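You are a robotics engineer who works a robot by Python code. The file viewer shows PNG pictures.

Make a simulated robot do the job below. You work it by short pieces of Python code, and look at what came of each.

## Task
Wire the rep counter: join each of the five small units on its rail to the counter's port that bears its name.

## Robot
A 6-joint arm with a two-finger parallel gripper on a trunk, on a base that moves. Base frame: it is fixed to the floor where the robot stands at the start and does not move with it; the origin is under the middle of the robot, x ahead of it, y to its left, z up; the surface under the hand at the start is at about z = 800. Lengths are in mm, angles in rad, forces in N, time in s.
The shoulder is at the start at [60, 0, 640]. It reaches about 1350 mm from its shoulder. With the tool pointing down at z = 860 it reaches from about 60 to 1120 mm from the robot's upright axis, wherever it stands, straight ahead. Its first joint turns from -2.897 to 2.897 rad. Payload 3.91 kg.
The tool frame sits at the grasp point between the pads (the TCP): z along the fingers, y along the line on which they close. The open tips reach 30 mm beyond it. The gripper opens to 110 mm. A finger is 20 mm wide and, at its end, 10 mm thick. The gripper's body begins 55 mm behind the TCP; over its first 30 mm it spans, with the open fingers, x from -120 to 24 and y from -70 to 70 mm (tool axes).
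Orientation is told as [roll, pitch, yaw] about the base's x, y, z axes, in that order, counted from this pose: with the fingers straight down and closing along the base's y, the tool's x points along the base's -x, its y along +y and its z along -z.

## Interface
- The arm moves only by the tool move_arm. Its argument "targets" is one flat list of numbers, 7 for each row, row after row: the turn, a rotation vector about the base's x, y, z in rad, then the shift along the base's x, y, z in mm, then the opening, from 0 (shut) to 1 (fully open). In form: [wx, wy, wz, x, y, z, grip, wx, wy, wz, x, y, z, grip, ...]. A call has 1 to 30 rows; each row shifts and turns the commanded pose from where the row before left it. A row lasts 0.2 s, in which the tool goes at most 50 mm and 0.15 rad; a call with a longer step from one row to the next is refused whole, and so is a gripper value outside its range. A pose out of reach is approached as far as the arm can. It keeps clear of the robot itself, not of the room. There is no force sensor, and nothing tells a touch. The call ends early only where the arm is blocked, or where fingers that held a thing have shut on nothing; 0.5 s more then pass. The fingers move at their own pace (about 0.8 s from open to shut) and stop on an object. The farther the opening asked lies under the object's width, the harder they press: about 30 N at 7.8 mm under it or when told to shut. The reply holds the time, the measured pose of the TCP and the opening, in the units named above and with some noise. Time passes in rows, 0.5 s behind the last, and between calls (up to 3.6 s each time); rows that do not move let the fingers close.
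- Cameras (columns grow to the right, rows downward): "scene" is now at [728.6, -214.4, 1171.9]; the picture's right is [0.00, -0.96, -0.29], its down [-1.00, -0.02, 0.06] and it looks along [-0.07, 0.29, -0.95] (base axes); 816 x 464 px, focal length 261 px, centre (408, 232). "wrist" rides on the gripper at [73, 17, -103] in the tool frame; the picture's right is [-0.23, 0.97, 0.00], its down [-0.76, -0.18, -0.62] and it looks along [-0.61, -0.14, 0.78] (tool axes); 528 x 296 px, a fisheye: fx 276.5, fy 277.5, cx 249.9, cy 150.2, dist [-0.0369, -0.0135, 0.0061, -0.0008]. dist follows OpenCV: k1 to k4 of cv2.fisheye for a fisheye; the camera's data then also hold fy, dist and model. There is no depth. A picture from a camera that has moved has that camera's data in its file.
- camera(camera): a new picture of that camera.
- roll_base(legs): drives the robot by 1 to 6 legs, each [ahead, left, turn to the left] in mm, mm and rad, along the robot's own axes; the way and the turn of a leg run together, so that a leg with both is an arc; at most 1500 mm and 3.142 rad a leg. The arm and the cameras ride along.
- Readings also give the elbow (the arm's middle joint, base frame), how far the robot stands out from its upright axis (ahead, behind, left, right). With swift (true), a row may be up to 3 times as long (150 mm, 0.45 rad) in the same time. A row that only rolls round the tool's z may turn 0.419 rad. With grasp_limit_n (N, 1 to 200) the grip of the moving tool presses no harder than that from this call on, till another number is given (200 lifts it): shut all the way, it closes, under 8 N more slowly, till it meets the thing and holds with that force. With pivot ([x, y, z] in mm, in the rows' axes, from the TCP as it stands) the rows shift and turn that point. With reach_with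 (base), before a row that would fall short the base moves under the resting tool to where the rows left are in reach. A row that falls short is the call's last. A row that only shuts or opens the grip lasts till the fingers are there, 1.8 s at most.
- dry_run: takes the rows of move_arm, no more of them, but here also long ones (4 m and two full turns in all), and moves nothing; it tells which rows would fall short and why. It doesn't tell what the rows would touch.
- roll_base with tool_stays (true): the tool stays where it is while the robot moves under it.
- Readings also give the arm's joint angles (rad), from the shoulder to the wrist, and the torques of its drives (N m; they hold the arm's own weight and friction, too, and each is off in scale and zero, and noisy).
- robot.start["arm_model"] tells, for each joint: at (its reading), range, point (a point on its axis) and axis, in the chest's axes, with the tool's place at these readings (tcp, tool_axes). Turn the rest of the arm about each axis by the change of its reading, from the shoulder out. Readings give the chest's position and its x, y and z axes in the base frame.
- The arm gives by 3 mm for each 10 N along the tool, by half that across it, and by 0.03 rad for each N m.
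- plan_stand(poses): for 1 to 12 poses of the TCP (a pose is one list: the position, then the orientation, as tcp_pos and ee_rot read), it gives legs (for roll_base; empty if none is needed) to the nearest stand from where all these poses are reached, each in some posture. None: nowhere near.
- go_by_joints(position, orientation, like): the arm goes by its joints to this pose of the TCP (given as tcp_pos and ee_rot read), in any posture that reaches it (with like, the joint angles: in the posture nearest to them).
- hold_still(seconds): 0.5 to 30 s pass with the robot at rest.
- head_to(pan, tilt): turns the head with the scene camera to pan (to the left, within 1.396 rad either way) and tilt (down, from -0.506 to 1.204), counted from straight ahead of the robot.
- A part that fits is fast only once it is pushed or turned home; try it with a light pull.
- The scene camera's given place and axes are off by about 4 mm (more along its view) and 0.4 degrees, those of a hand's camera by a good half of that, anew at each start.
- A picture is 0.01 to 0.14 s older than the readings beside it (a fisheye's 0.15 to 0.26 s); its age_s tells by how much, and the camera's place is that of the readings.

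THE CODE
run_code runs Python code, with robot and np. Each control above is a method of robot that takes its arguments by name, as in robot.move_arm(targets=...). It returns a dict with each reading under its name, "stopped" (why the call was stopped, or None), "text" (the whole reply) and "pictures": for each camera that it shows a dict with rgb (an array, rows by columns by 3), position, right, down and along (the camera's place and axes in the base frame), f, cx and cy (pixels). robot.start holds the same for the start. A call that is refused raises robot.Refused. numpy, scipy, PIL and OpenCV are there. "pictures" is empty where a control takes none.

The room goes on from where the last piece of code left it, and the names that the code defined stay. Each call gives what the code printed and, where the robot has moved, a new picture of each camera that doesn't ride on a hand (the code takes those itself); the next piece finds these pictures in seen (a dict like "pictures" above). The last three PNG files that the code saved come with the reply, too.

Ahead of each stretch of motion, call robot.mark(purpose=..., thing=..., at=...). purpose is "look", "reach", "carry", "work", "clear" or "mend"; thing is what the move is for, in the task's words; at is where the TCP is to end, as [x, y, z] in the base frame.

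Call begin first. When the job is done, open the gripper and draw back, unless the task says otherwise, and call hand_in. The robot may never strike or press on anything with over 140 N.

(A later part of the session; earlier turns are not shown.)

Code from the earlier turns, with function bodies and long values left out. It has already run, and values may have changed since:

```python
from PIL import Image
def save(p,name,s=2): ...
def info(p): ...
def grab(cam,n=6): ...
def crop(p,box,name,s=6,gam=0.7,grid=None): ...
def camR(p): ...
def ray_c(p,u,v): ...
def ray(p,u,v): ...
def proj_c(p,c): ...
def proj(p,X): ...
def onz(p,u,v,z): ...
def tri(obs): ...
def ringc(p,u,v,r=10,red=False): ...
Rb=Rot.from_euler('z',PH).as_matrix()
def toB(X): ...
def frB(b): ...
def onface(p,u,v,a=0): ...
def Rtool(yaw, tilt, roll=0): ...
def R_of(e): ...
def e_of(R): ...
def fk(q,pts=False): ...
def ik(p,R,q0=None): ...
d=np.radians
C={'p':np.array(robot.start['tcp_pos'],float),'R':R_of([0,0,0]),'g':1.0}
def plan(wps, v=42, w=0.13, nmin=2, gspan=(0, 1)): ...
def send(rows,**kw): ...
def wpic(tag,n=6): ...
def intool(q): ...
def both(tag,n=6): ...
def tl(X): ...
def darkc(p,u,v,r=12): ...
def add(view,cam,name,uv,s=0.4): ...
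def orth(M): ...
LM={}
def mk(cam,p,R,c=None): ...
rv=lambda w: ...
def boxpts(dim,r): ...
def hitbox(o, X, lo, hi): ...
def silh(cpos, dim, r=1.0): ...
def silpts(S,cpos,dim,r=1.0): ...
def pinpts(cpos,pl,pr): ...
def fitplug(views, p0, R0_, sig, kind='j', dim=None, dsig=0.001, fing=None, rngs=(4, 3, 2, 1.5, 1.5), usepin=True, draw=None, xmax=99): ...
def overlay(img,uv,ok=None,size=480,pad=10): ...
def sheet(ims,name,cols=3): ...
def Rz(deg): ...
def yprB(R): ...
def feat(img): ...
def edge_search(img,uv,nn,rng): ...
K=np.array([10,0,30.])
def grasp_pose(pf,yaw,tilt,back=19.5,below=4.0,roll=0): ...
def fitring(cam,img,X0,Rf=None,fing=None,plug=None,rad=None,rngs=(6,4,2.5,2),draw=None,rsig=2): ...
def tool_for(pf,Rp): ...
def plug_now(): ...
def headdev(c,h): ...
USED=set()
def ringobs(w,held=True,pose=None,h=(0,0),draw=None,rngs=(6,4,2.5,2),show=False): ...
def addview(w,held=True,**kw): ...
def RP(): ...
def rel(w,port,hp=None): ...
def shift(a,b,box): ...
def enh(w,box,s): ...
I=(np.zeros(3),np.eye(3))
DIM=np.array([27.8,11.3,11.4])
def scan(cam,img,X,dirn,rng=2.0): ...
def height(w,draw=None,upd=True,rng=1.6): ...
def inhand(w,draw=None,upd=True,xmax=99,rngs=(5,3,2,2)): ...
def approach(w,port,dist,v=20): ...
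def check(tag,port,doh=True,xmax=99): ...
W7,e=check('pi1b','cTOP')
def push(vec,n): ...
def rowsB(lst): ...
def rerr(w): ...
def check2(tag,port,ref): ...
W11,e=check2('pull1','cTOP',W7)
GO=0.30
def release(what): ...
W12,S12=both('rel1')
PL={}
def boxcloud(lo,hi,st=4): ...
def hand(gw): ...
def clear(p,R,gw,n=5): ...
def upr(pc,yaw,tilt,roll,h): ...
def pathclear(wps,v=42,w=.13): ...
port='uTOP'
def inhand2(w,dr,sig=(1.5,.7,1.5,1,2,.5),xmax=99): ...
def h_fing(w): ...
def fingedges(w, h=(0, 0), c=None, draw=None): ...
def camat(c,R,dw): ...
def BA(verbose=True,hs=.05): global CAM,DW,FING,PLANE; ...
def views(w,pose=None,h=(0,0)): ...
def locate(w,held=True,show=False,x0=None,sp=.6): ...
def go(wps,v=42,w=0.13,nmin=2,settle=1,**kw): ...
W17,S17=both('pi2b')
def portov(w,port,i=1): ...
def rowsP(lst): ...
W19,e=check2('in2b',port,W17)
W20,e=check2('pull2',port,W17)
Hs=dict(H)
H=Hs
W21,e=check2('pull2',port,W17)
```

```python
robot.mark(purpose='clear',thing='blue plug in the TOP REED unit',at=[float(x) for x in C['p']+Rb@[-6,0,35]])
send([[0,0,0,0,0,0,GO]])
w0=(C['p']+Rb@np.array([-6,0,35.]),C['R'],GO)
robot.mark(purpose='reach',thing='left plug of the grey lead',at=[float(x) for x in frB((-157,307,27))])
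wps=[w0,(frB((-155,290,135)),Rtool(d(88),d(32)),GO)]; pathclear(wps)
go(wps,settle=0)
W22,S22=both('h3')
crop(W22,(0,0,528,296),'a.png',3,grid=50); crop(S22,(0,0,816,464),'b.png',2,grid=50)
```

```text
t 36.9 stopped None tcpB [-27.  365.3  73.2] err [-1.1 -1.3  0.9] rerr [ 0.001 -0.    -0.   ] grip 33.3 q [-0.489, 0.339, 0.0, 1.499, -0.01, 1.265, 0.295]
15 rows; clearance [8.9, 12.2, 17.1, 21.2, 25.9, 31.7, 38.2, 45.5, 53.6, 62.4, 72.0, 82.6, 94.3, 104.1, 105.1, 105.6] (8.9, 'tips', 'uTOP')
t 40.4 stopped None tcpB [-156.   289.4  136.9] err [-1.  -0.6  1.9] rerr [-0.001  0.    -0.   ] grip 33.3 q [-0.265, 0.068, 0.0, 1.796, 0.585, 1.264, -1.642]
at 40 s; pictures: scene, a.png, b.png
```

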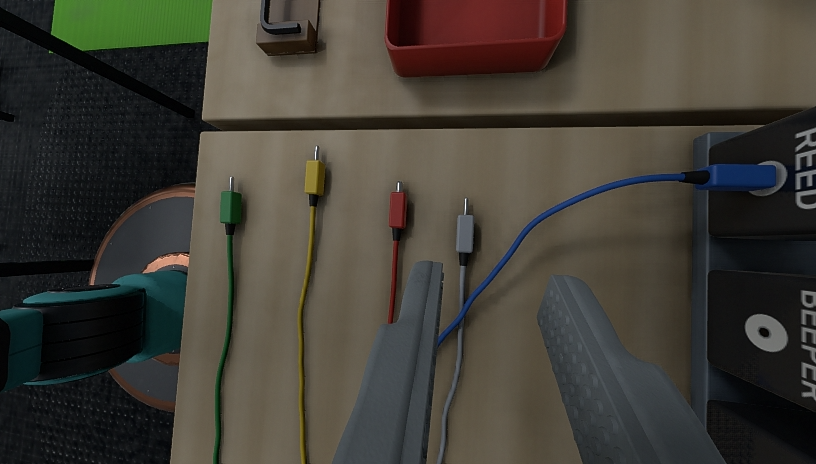

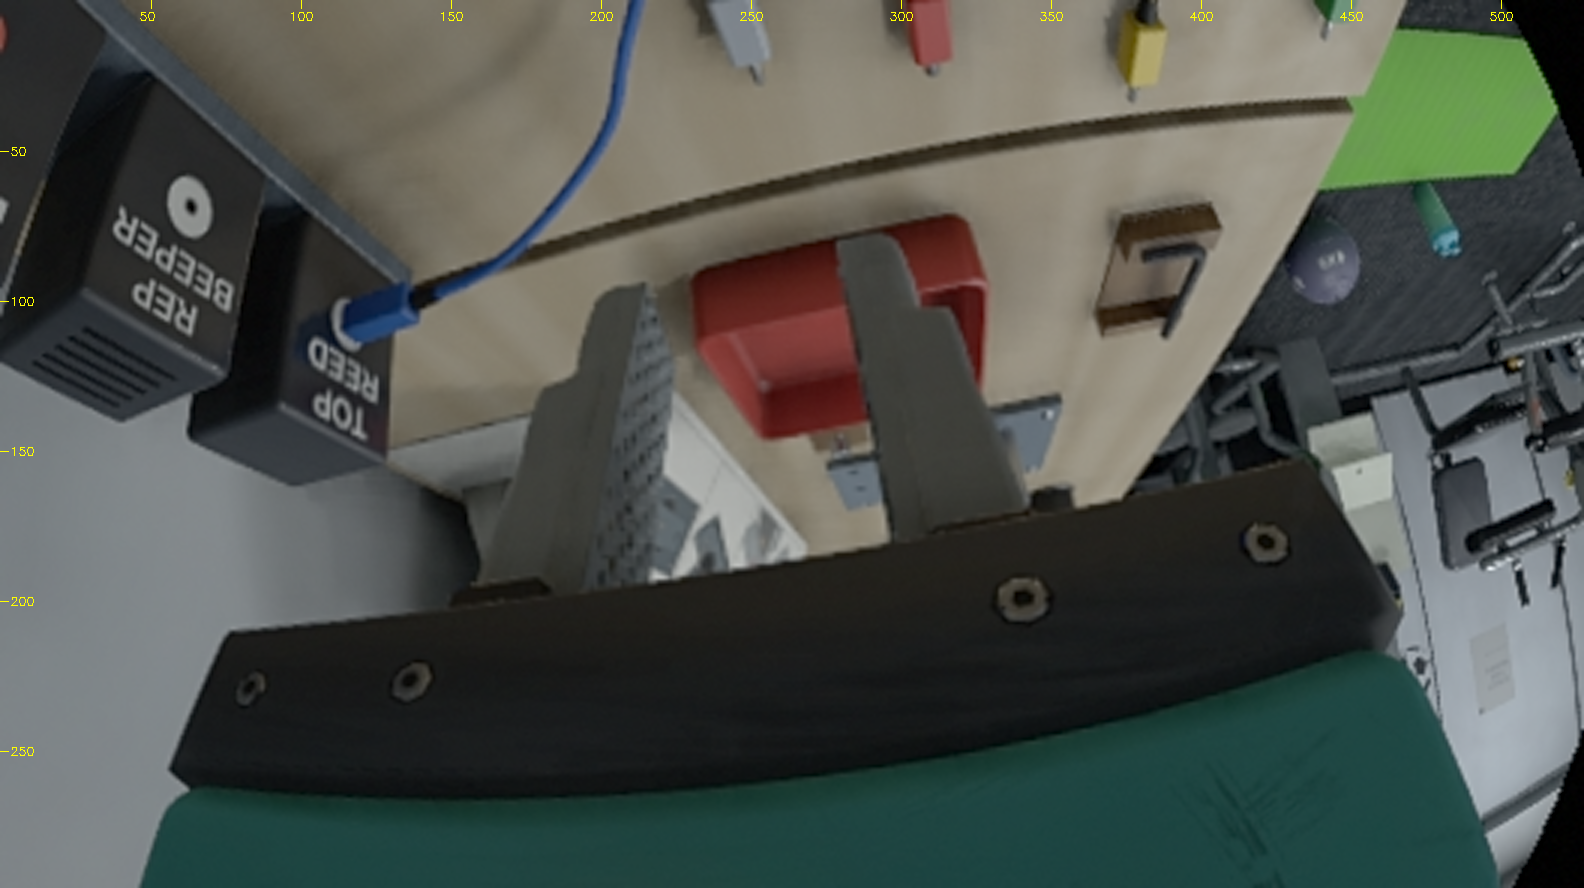

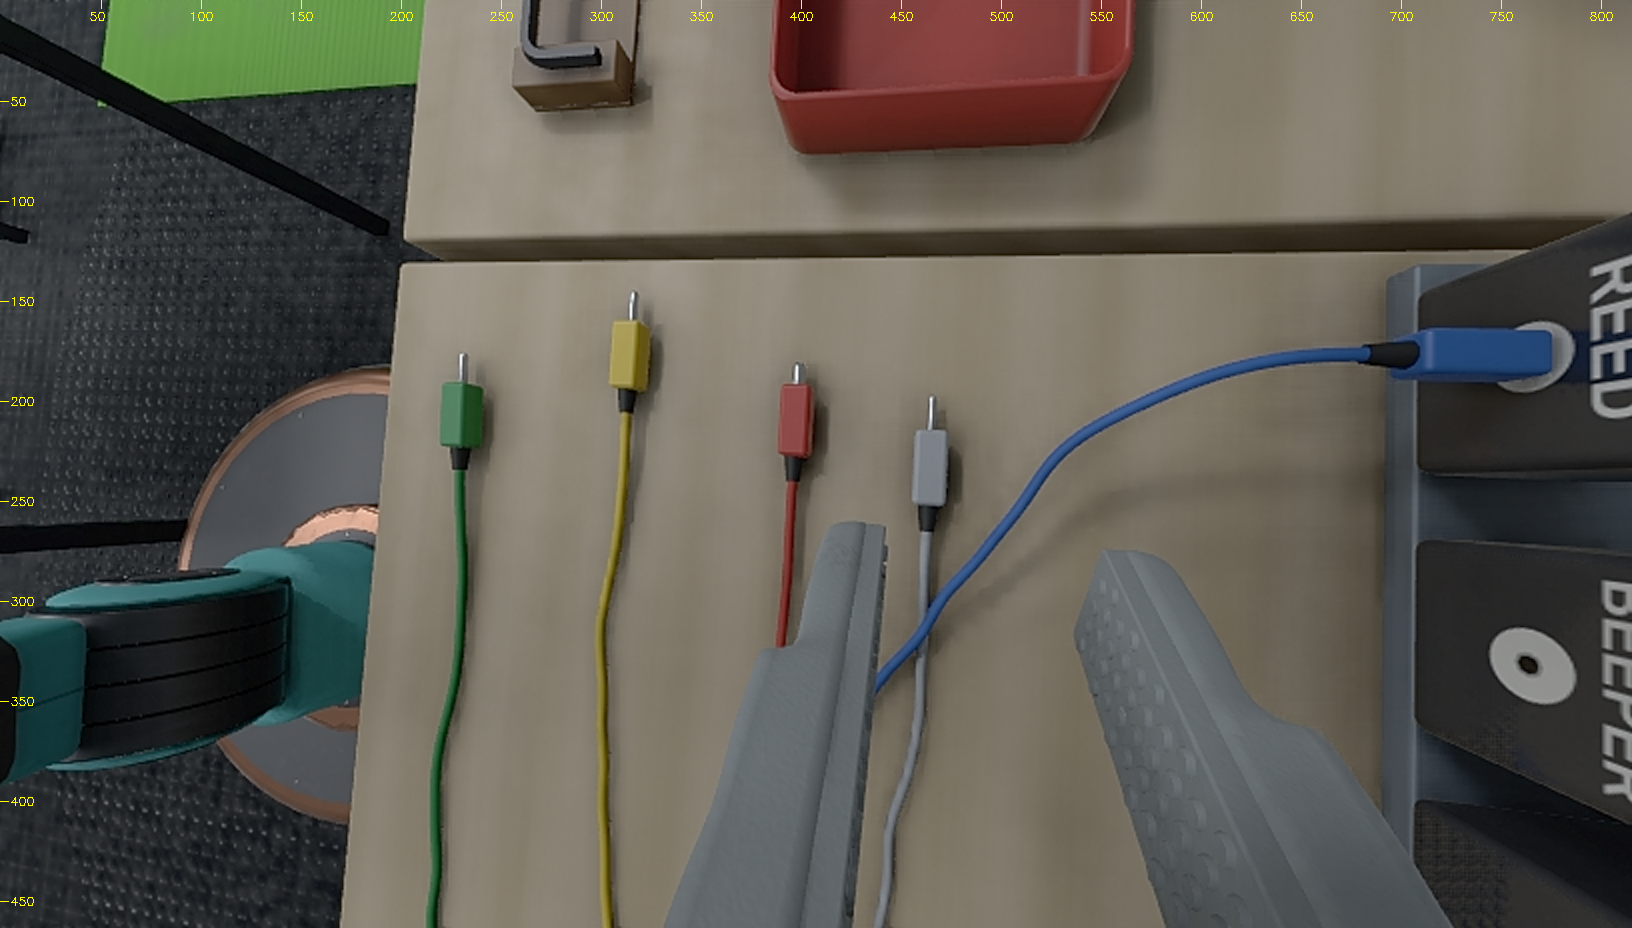

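```python
locate(W22,False); vs=views(W22,W22['pose'],W22['h']); dr=[]
p,R,dm,inf=fitplug(vs,LM['uTOP'],RP(),[2,2,2,2,1,1],dsig=.05,usepin=False,draw=dr); print('blue in uTOP',(p-LM['uTOP'])@RP(),yprB(R),inf)
p,R,dm,inf=fitplug(vs,*PL['greyL'],[3,3,1,.5,.5,5],dsig=.2,draw=dr); print(toB(p),yprB(R),inf); PL['greyL']=(p,R)
def pregrasp(name,g=.22,via=(),h=20,kind='j',yaw=None):
    p,R=PL[name]; yw=yprB(R)[0] if yaw is None else yaw
    pg,Rg=grasp_pose(np.r_[p[:2],804.2],yw,51,below=3.9); wps=list(via)+[(pg+[0,0,h],Rg,g)]; assert pathclear(wps)>4
    go(wps,settle=1); w,s=both('pre_'+name); dr=[]
    p,R,dm,inf=fitplug(views(w),p,Rz(yprB(R)[0]),[4,4,2,.5,.5,6],kind,dsig=.2,fing=(C['p'],C['R'],g*110),draw=dr,rngs=(7,5,3,2,2)); print(name,toB(p),yprB(R),inf); PL[name]=(p,R)
    sheet(dr,'a.png'); crop(w,(0,0,528,296),'b.png',2); return w
sheet(dr,'c.png',4)
W23=pregrasp('greyL')
```

```text
locate: n [1, 1] max 0.8 dp [ 1.1  -0.44 -0.02] dr [-0.04 -0.09 -0.06] h [ 0.02 -0.03]
blue in uTOP [-1.066 -0.666  0.286] [-0.417  0.014 -1.994] {'n': [82, 81], 'rms': 0.46, 'x': array([-1.07, -0.67,  0.29, -1.99,  0.03, -0.69, -0.  ,  0.01,  0.01])}
[-157.151  343.412    2.756] [91.136  0.07  -0.098] {'n': [109, 72], 'rms': 0.31, 'x': array([-0.43, -0.11, -1.34,  0.12, -0.02,  0.62, -0.06, -0.  , -0.02])}
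4 rows; clearance [105.6, 90.8, 61.7, 33.0, 21.6] (21.6, 'tips', 'table')
t 42.2 stopped None tcpB [-157.4  306.1   50.4] err [-1.  -0.8  3.4] rerr [-0.004 -0.003 -0.005] grip 25.7 q [-0.211, 0.145, 0.0, 1.958, 0.96, 1.241, -2.004]
greyL [-157.759  344.404    3.323] [90.347  0.135  0.415] {'n': [118, 81], 'rms': 0.44, 'x': array([ 1.  ,  0.59,  0.57,  0.42,  0.13, -0.79, -0.07,  0.3 ,  0.04])}
at 42 s; pictures: scene, c.png, a.png, b.png
```

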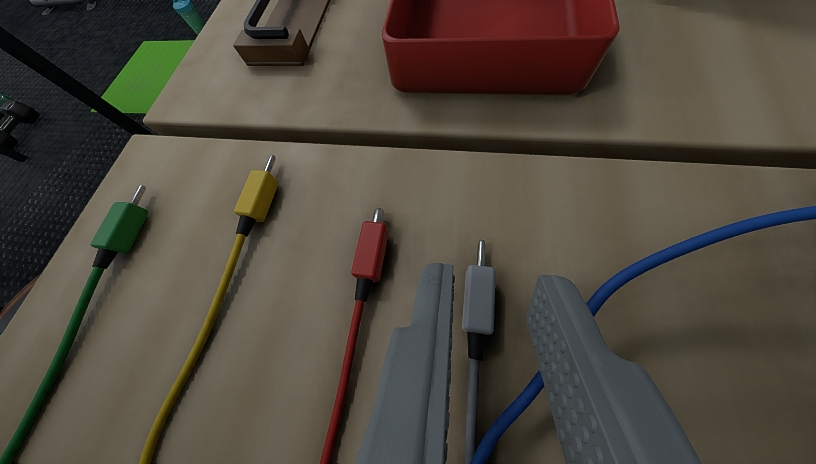

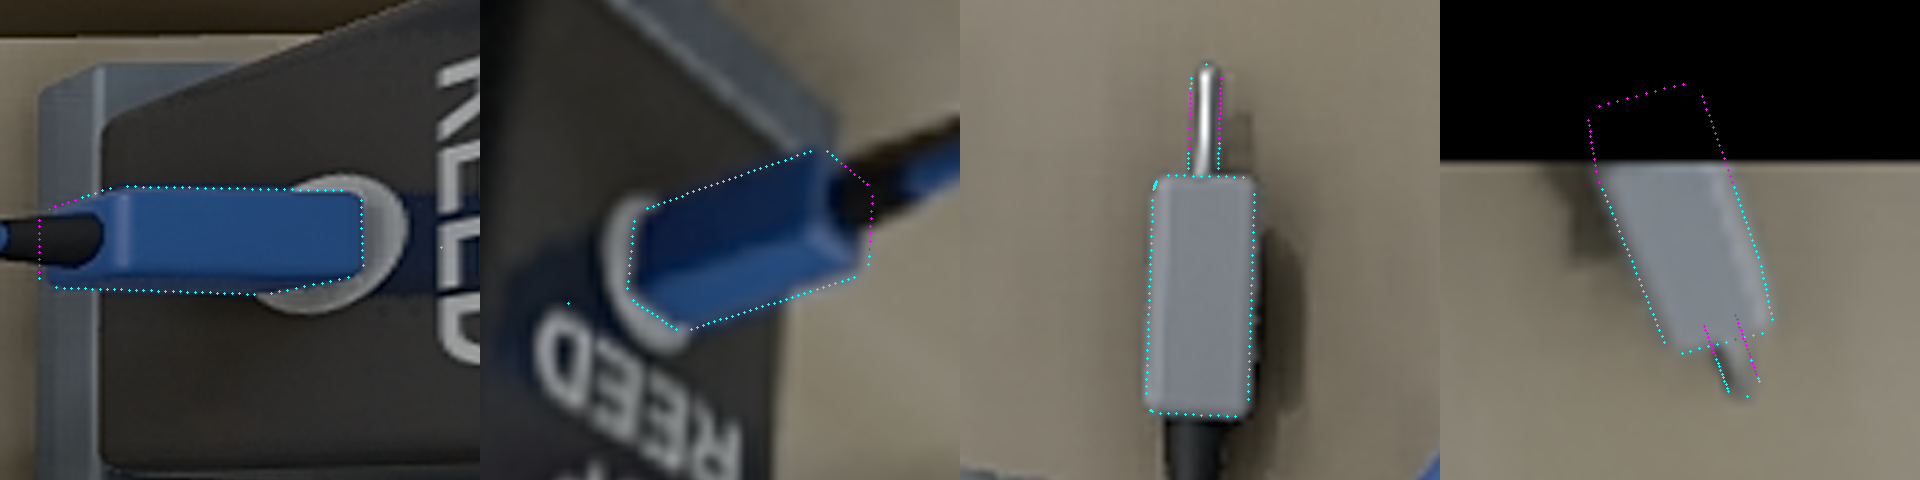

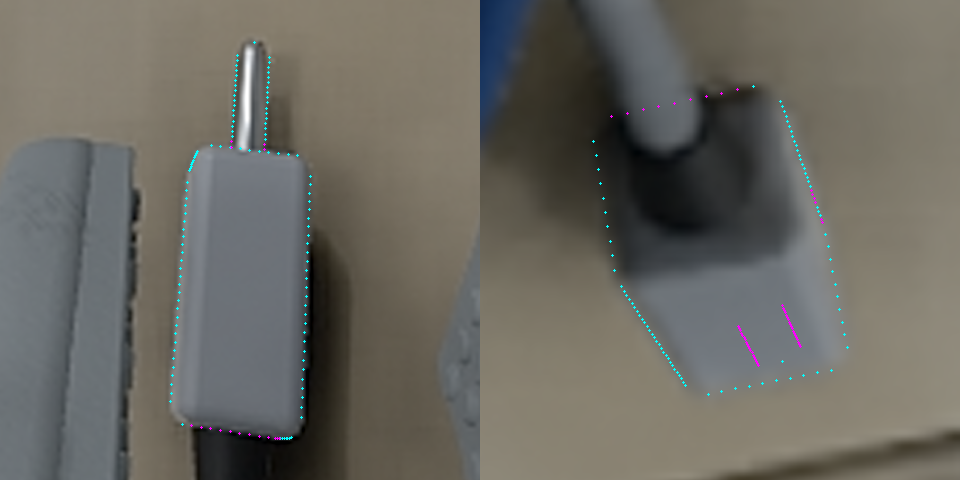

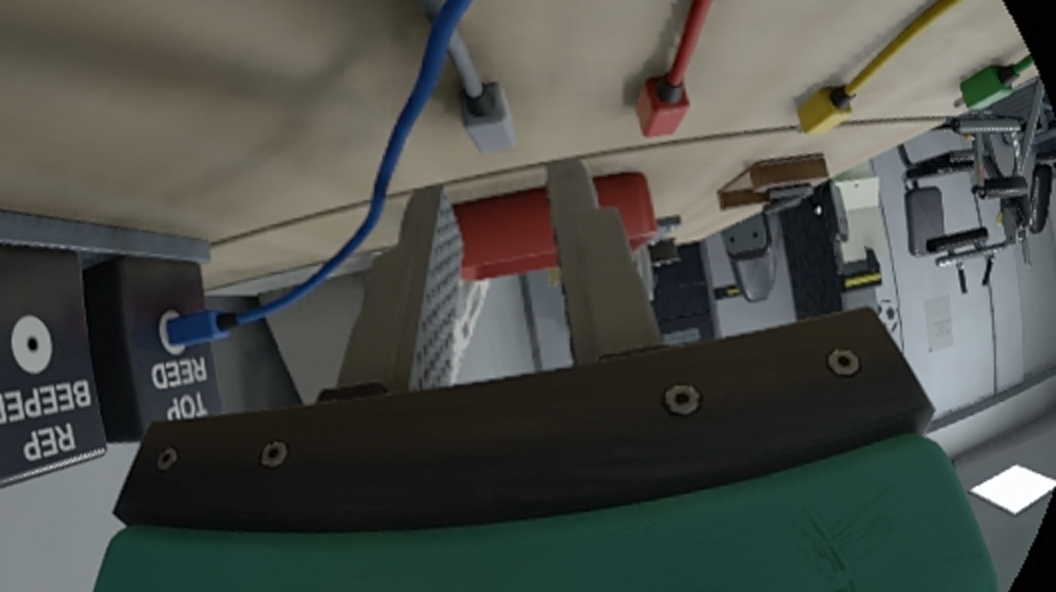

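```python
def gap(w,port,cams=(0,1),dr=None,kind='j'):
    pose=w.get('pose',(w['Cp'],w['CR'])); out=[]
    for i in cams:
        cam,img=views(w,pose,w.get('h',(0,0)))[i]
        f=fitring(cam,img,LM[port],fing=(*pose,w['read']['grip_width']),plug=(LM[port]-RP()[:,0]*.5,RP()),rad=9.13,rsig=.03,draw=dr,rngs=(5,3,2,2))
        if f is None: continue
        o,dd=ray(cam,*f['uv']); X=o+dd*np.linalg.norm(LM[port]-o)
        p,R,dm,inf=fitplug([(cam,img)],X,RP(),[2,.03,.03,2,.2,.2],kind,dsig=.2,usepin=False,fing=(*pose,w['read']['grip_width']),draw=dr)
        e=(p-X)@RP(); print(port,'cam',i,'ring n',f['n'],'front',e.round(2),'back',round(e[0]-dm[0],2),inf['n'],inf['rms'])
dr=[]; gap(W22,'uTOP',dr=dr); gap(W23,'uTOP',(1,),dr=dr); gap(W12,'cTOP',(0,),dr=dr); sheet(dr,'a.png',4)
```

```text
uTOP cam 0 ring n 49 front [-0.49  0.    0.  ] back -28.29 [82] 0.48
uTOP cam 1 ring n 45 front [-1.44  0.    0.  ] back -29.21 [81] 0.37
uTOP cam 1 ring n 54 front [-1.04  0.   -0.  ] back -28.82 [84] 0.41
cTOP cam 0 ring n 57 front [ 0.16 -0.02  0.  ] back -27.6 [79] 0.34
at 42 s; pictures: a.png
```

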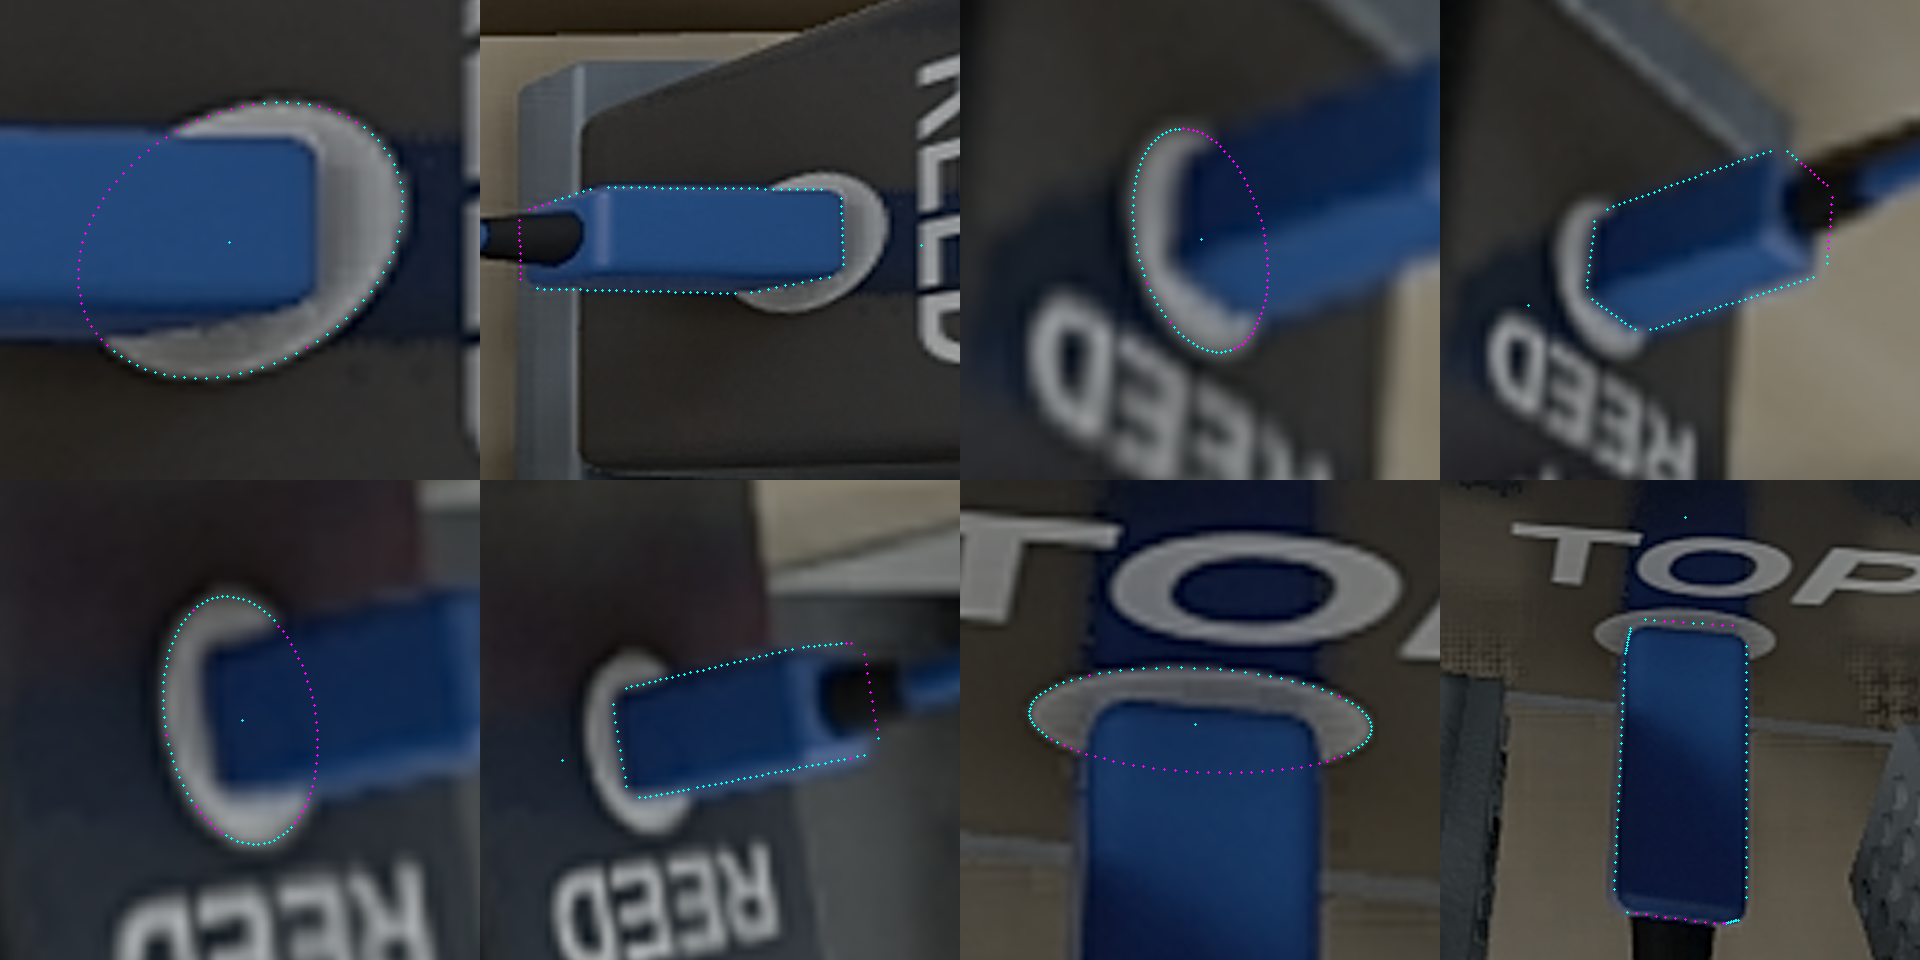

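```python
RH=Rtool(0,d(51)).T@Rz(0)
def grasp(name,kind='j',z=None):
    global H
    p,R=PL[name]; z=(np.clip(p[2],803.2,805)+804.2)/2 if z is None else z
    pg,Rg=grasp_pose(np.r_[p[:2],z],yprB(R)[0],51,below=3.9)
    rows,_,_=plan([(pg,Rg,C['g'])],v=10)
    r=send(list(rows)+[[0,0,0,0,0,0,C['g']],[0,0,0,0,0,0,0]])
    H={'p':K+RH@np.array([19.7,0,3.9]),'R':RH,'kind':kind}
    w,s=both('g_'+name); dr=[]; inhand(w); height(w,dr); inhand(w,dr); sheet(dr,'a.png'); crop(w,(0,0,528,296),'b.png',2); return w
W24=grasp('greyL')
```

```text
t 43.9 stopped None tcpB [-159.6  307.7   28.3] err [-2.1 -0.2  1.8] rerr [-0.003 -0.     0.005] grip 10.7 q [-0.215, 0.159, 0.0, 1.984, 0.976, 1.21, -2.03]
inhand [-4.62  0.25 41.86] back/side/below [18.42  0.25  3.9 ] {'n': [49], 'rms': 0.25, 'x': array([-1.28,  0.24,  0.  ,  0.  ,  0.  ,  0.04,  0.23,  0.15,  0.04])}
height: front (-0.6, 0.83) back (0.6, 0.89) relief (0.9, 0.52) dz 0.08
inhand [-4.67  0.26 41.79] back/side/below [18.4   0.26  3.98] {'n': [49], 'rms': 0.25, 'x': array([-0.03,  0.01,  0.  ,  0.  ,  0.  ,  0.04,  0.21,  0.14,  0.04])}
at 44 s; pictures: scene, a.png, b.png
```

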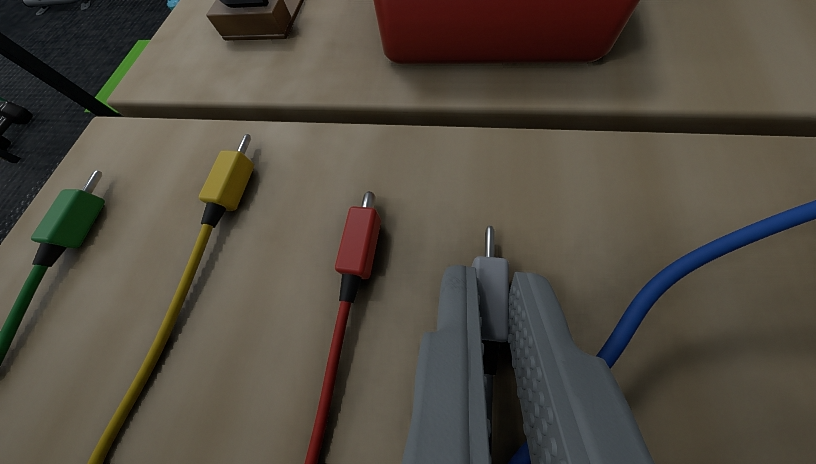

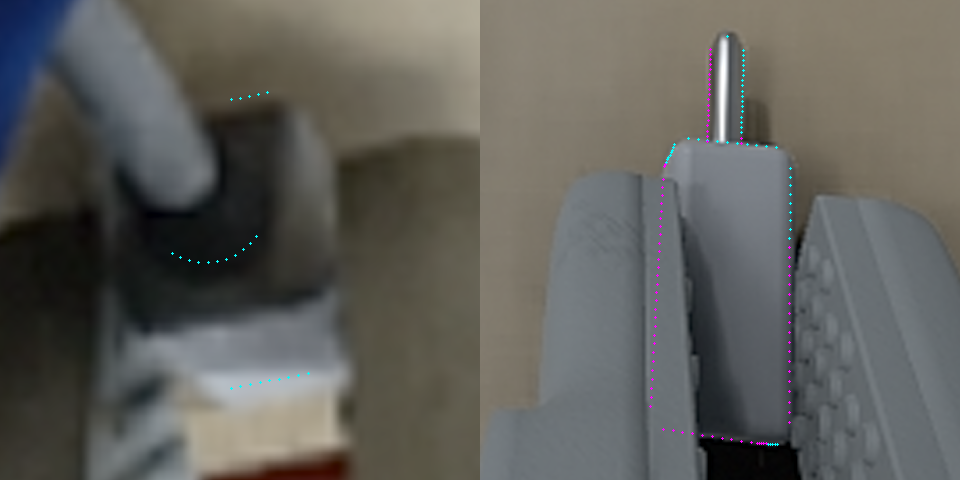

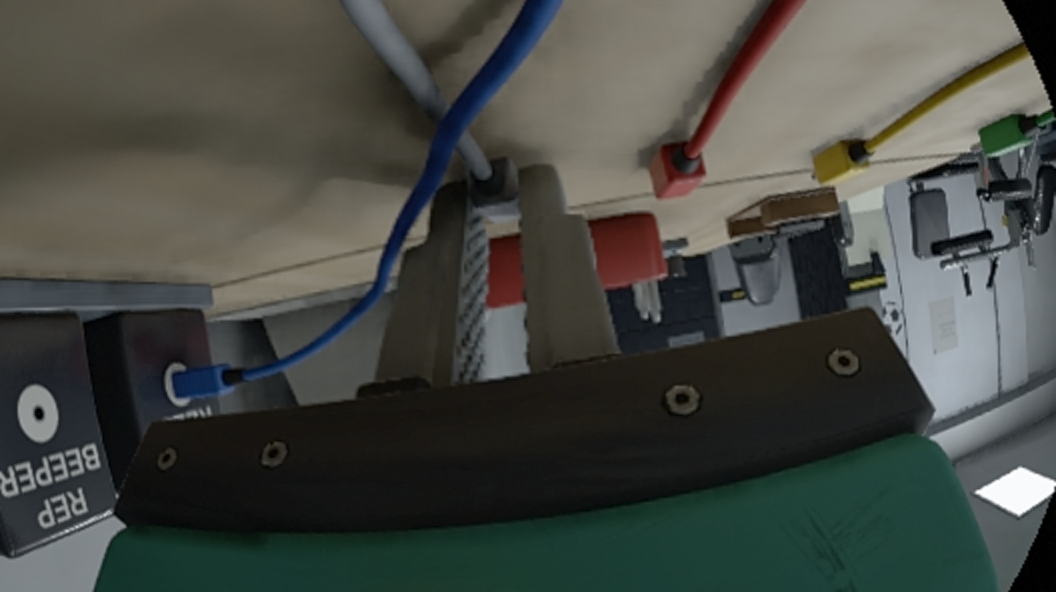

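```python
def height(w,draw=None,upd=True,rng=1.6):
    cam,img=views(w,I)[1]; p=H['p'].copy(); p[1]=0; R=H['R']; L,W_,Ht=DIM; up=R[:,2]
    c=(cam['position']-p)@R; e=np.arctan2(c[2],-c[0]); r=1.2; n=np.array([np.sin(e),0,np.cos(e)])
    tf=np.array([[-r,y,Ht/2-r] for y in np.linspace(-3.8,1.2,9)])+r*n
    bb=np.array([[-L+r,y,-Ht/2+r] for y in np.linspace(2.2,4.2,5)])-r*n
    an=np.radians(np.linspace(45,135,11)); ci=np.c_[-L+0*an,3.45*np.cos(an),3.45*np.sin(an)]
    b=scan(cam,img,bb@R.T+p,up,rng); c_=scan(cam,img,ci@R.T+p+up*b[0],up,.8); c_=(round(c_[0]+b[0],2),c_[1]); m=(b[0]+c_[0])/2+.15
    a0=scan(cam,img,tf@R.T+p,up,2.2); a=scan(cam,img,tf@R.T+p+up*m,up,.8); a=(round(a[0]+m,2),a[1])
    dz=0.5*a[0]+0.25*b[0]+0.25*c_[0]
    print('height: front',a,a0,'back',b,'relief',c_,'dz',round(dz,2))
    if upd: H['p']=H['p']+up*dz
    if draw is not None: draw.append(overlay(np.clip(img*1.8,0,255),proj(cam,np.r_[tf,bb,ci]@R.T+p+up*dz)))
    return dz
height(W24); inhand(W24)
port='cRES'; pb=toB(LM[port])
robot.mark(purpose='carry',thing='grey plug to the counter port RESET',at=[float(x) for x in tool_for(LM[port],RP())[0]])
wps=[(*tool_for(frB((-156,335,35)),Rz(85)),0),(*tool_for(frB((-125,205,62)),Rz(42)),0),(*tool_for(frB((-80,pb[1]+22,50)),Rz(6)),0),(*tool_for(LM[port]+RP()@[-45,0,0],RP()),0)]
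assert pathclear(wps)>0
go(wps)
W25,e=check('pi3',port)
```

```text
height: front (1.32, 0.69) (-0.65, 0.83) back (0.5, 0.89) relief (1.15, 0.71) dz 1.07
inhand [-5.32  0.44 40.89] back/side/below [18.1   0.44  5.05] {'n': [49], 'rms': 0.24, 'x': array([-0.29,  0.17, -0.  ,  0.  ,  0.  ,  0.04, -0.02,  0.04,  0.01])}
14 rows; clearance [1.2, 23.9, 37.8, 45.3, 50.9, 54.8, 57.1, 58.2, 58.0, 56.8, 54.7, 51.8, 48.2, 43.0, 39.6] (1.2, 'tips', 'table')
t 47.3 stopped None tcpB [-85.5  45.   65.7] err [-0.3  0.1  0.8] rerr [-0.001 -0.002  0.004] grip 10.7 q [-0.023, 0.003, 0.0, 2.094, 0.724, 0.211, -0.826]
locate: n [5, 6] max 2.3 dp [-0.87  0.86 -0.65] dr [0.26 0.07 0.49] h [0.15 0.23]
height: front (0.0, 0.93) (-0.0, 0.93) back (-0.65, 0.86) relief (-0.15, 0.93) dz -0.2
inhand [-5.29 -0.21 41.17] back/side/below [18.3  -0.21  4.85] {'n': [61], 'rms': 0.32, 'x': array([ 0.2 , -0.66, -0.  ,  0.  ,  0.  ,  0.08, -0.17,  0.05,  0.01])}
front-port [-45.68   0.44  -0.88] tip-port [-31.68   0.51  -0.89] ypr [0.28 0.04 0.15]
at 47 s; pictures: scene, a.png, b.png
```

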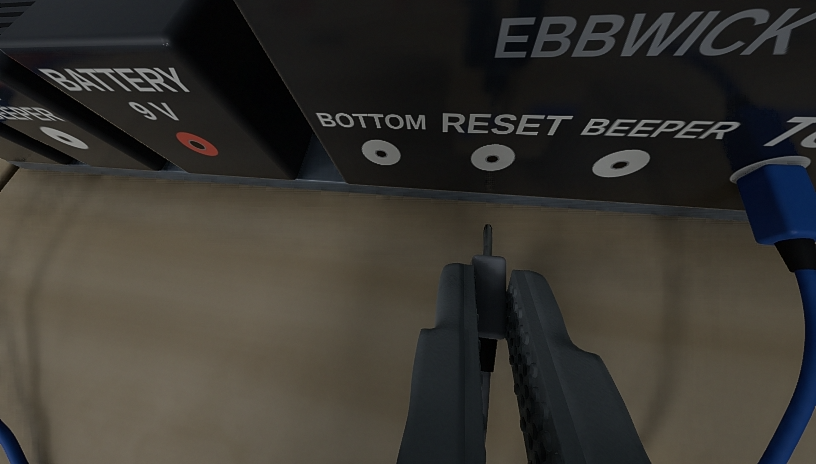

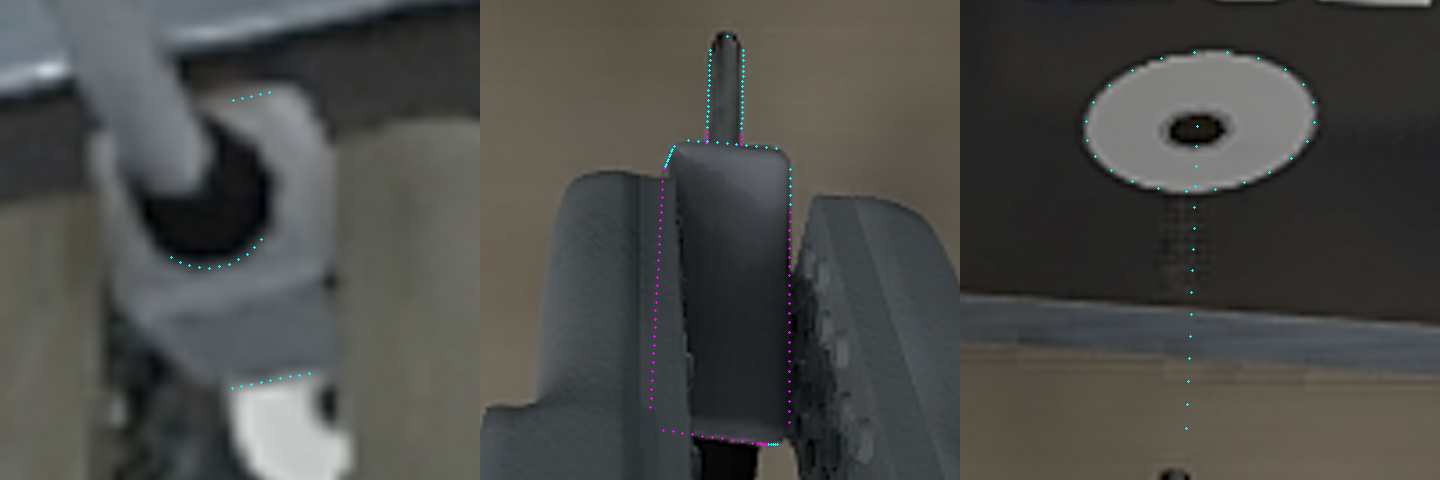

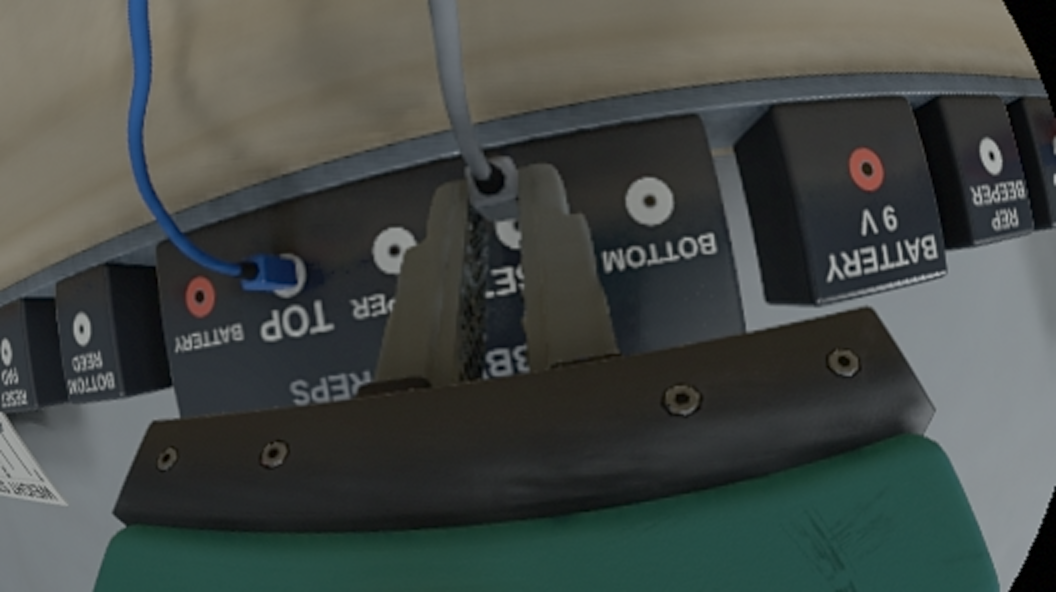

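```python
gap(W25,'cTOP')
def approach(w,port,dist,v=15,gain=1.):
    P,R=w['pose']; pf=P+R@H['p']; pf=gain*pf+(1-gain)*plug_now()[0]
    return go([(C['p']+LM[port]+RP()@np.array([-dist,0,0])-pf,C['R'],C['g'])],v=v,settle=3)
approach(W25,port,17,gain=.5)
W26,e=check('pi3b',port)
```

```text
cTOP cam 0 ring n 42 front [-0.72  0.02 -0.02] back -28.48 [58] 0.2
cTOP cam 1 ring n 54 front [-1.83 -0.    0.  ] back -29.64 [83] 0.45
t 48.6 stopped None tcpB [-57.2  45.5  65.5] err [-0.2  0.4  0. ] rerr [-0.001 -0.002  0.004] grip 10.7 q [-0.031, 0.047, 0.0, 2.044, 0.684, 0.211, -0.782]
locate: n [4, 6] max 1.4 dp [-0.01  0.41 -0.69] dr [0.24 0.04 0.33] h [ 0.01 -0.03]
height: front (0.2, 0.93) (0.2, 0.93) back (-0.5, 0.91) relief (0.0, 0.92) dz -0.02
inhand [-4.99  0.18 40.85] back/side/below [17.87  0.18  4.82] {'n': [60], 'rms': 0.38, 'x': array([-0.44,  0.38, -0.  ,  0.  ,  0.  ,  0.06, -0.34,  0.1 , -0.02])}
front-port [-17.02   0.42  -0.39] tip-port [-3.02  0.47 -0.39] ypr [0.19 0.02 0.14]
at 49 s; pictures: scene, a.png, b.png
```

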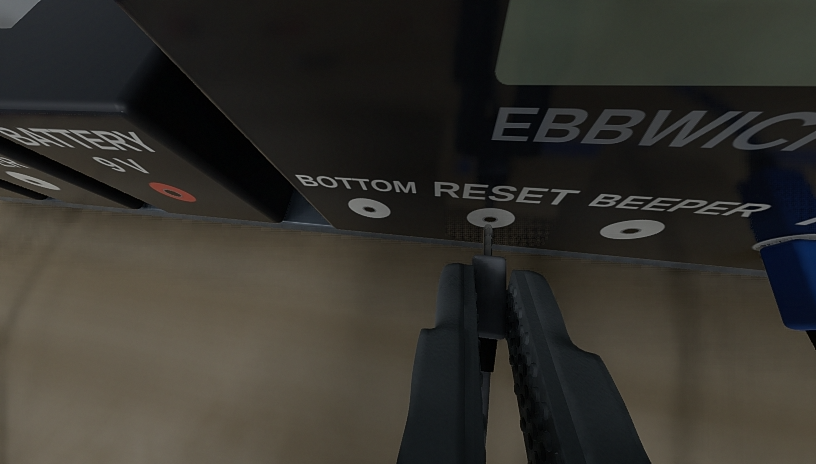

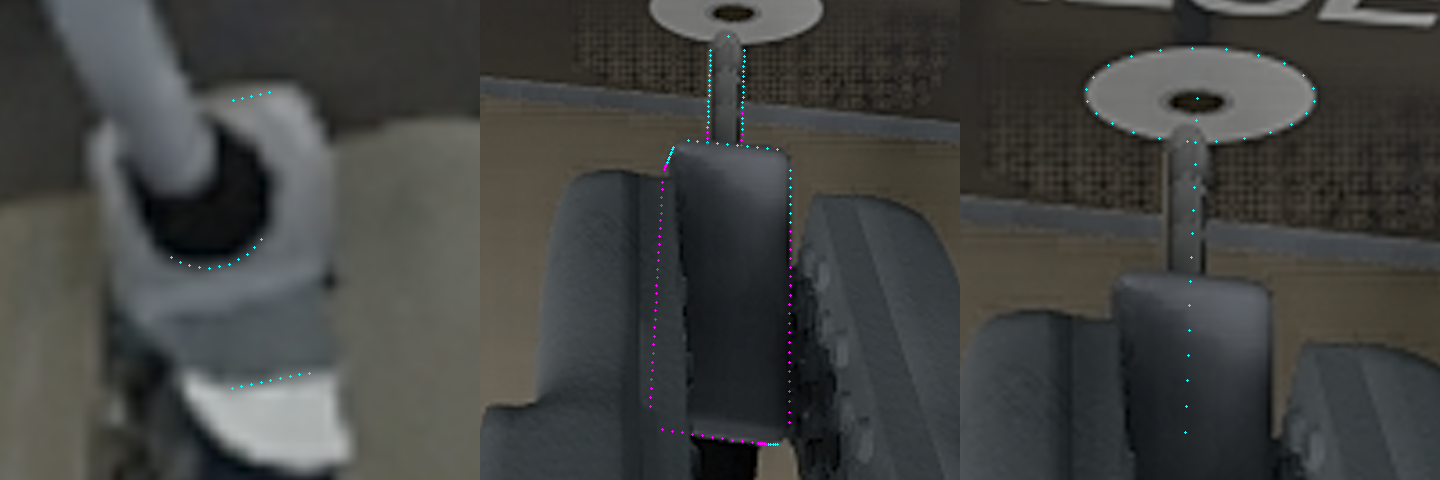

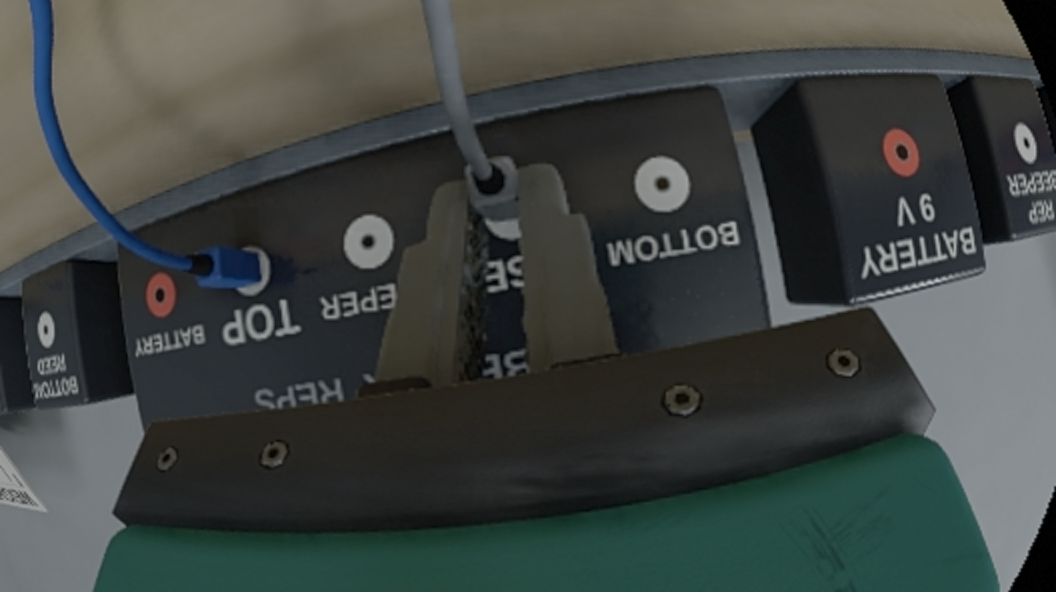

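```python
def insert(e,port,ref,what,over=7.):
    robot.mark(purpose='work',thing=what,at=[float(x) for x in C['p']-RP()@e])
    tot=-e[0]+over; pr=np.array([2,3,4.5,5,4.5,3,2.]); pr[2:]*=(tot-5)/pr[2:].sum()
    r=send(rowsB([(pr[0],-e[1],-e[2])]+[(a,0,0) for a in pr[1:]]+[(0,0,0)]*2)); USED.add(port)
    return check2('in_'+port,port,ref)
def pull(port,ref,win,what,back=8.5):
    robot.mark(purpose='work',thing='light pull on the '+what,at=[float(x) for x in C['p']+RP()@[-back,0,0]])
    send(rowsB([(-4,0,0),(-3,0,0),(7-back,0,0),(0,0,0),(0,0,0)]))
    w,e=check2('pu_'+port,port,ref); print('ring moved',shift(win['S']['f32'],w['S']['f32'],(460,222,520,256))); return w,e
W27,e2=insert(e,port,W26,'grey plug into the counter port RESET')
```

```text
t 50.9 stopped None tcpB [-40.6  45.   66.5] err [-7.6  0.2  0.6] rerr [0.001 0.018 0.006] grip 10.7 q [-0.035, 0.079, 0.0, 2.002, 0.597, 0.234, -0.693]
locate: n [1, 5] max 0.7 dp [-7.53  0.11 -0.76] dr [0.49 0.03 0.67] h [ 0.03 -0.01]
front-port [-0.52 -0.09 -0.07] tip-port [13.48  0.01 -0.07] ypr [0.38 0.02 0.28]
head shift: finger (np.float64(0.0), np.float64(0.0), 0.9) plug back (np.float64(-0.2), np.float64(0.0), 0.98) torques [-4.02, -27.25, 2.97, -29.28, 0.34, -4.1, -0.08]
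at 51 s; pictures: scene, in.png
```

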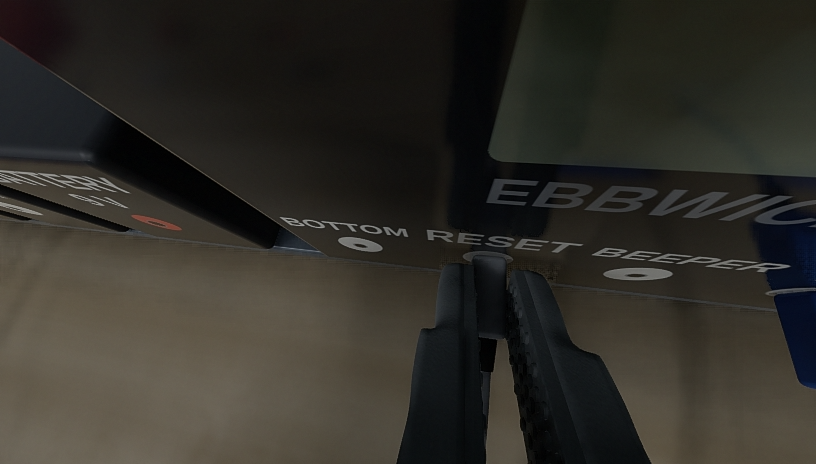

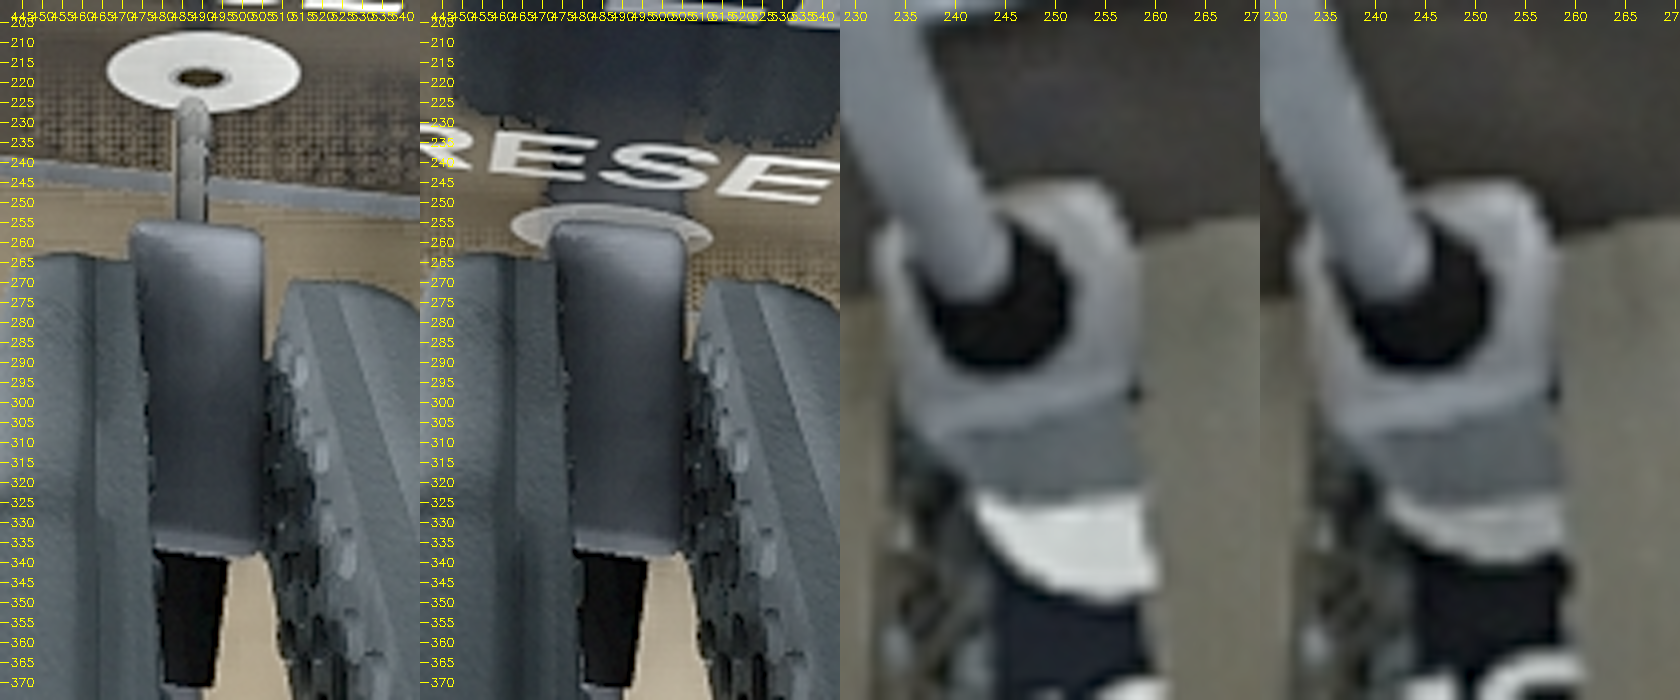

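```python
W28,e3=pull(port,W26,W27,'grey plug in RESET',8.7)
assert abs(e3[0]-e2[0])<.5
w0=release('grey plug in the counter port RESET')
robot.mark(purpose='reach',thing='right plug of the grey lead',at=[float(x) for x in frB((-154,-280,27))])
wps=[w0,(frB((-125,-110,135)),Rtool(d(-42),d(42)),GO),(frB((-155,-262,130)),Rtool(d(-88),d(34)),GO)]; assert pathclear(wps)>3
go(wps,settle=1)
W29,S29=both('h4'); crop(W29,(0,0,528,296),'a.png',2,grid=50); crop(S29,(0,0,816,464),'b.png',2,grid=50)
```

```text
t 51.9 stopped None tcpB [-42.2  44.8  67.6] err [-0.5  0.   1.7] rerr [-0.001  0.002  0.001] grip 10.7 q [-0.037, 0.072, 0.0, 2.012, 0.642, 0.213, -0.737]
locate: n [2, 5] max 0.8 dp [ 1.13  0.46 -0.84] dr [0.14 0.   0.24] h [ 0.03 -0.03]
front-port [-0.56 -0.01 -0.14] tip-port [13.44  0.03 -0.14] ypr [ 0.14 -0.    0.08]
head shift: finger (np.float64(0.0), np.float64(0.0), 0.9) plug back (np.float64(-0.2), np.float64(0.0), 0.98) torques [-2.74, -32.36, 1.74, -21.16, 0.24, -1.04, -0.16]
ring moved (np.float64(0.4), np.float64(-1.0), 0.94)
t 52.5 stopped None tcpB [-43.   45.   67.3] err [-1.3  0.2  1.4] rerr [-0.001  0.002  0.001] grip 32.9 q [-0.035, 0.072, 0.0, 2.012, 0.639, 0.216, -0.733]
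15 rows; clearance [7.0, 20.5, 37.7, 48.0, 56.8, 64.3, 71.0, 77.1, 79.0, 82.2, 93.3, 94.4, 100.0, 103.4, 101.7, 100.8] (7.0, 'tips', 'counter')
t 56.8 stopped None tcpB [-154.3 -263.3  132.3] err [ 0.7 -1.3  2.3] rerr [-0.002  0.004  0.001] grip 32.9 q [0.232, 0.171, 0.0, 1.688, -0.609, 1.077, 1.349]
at 57 s; pictures: scene, pu.png, a.png, b.png
```

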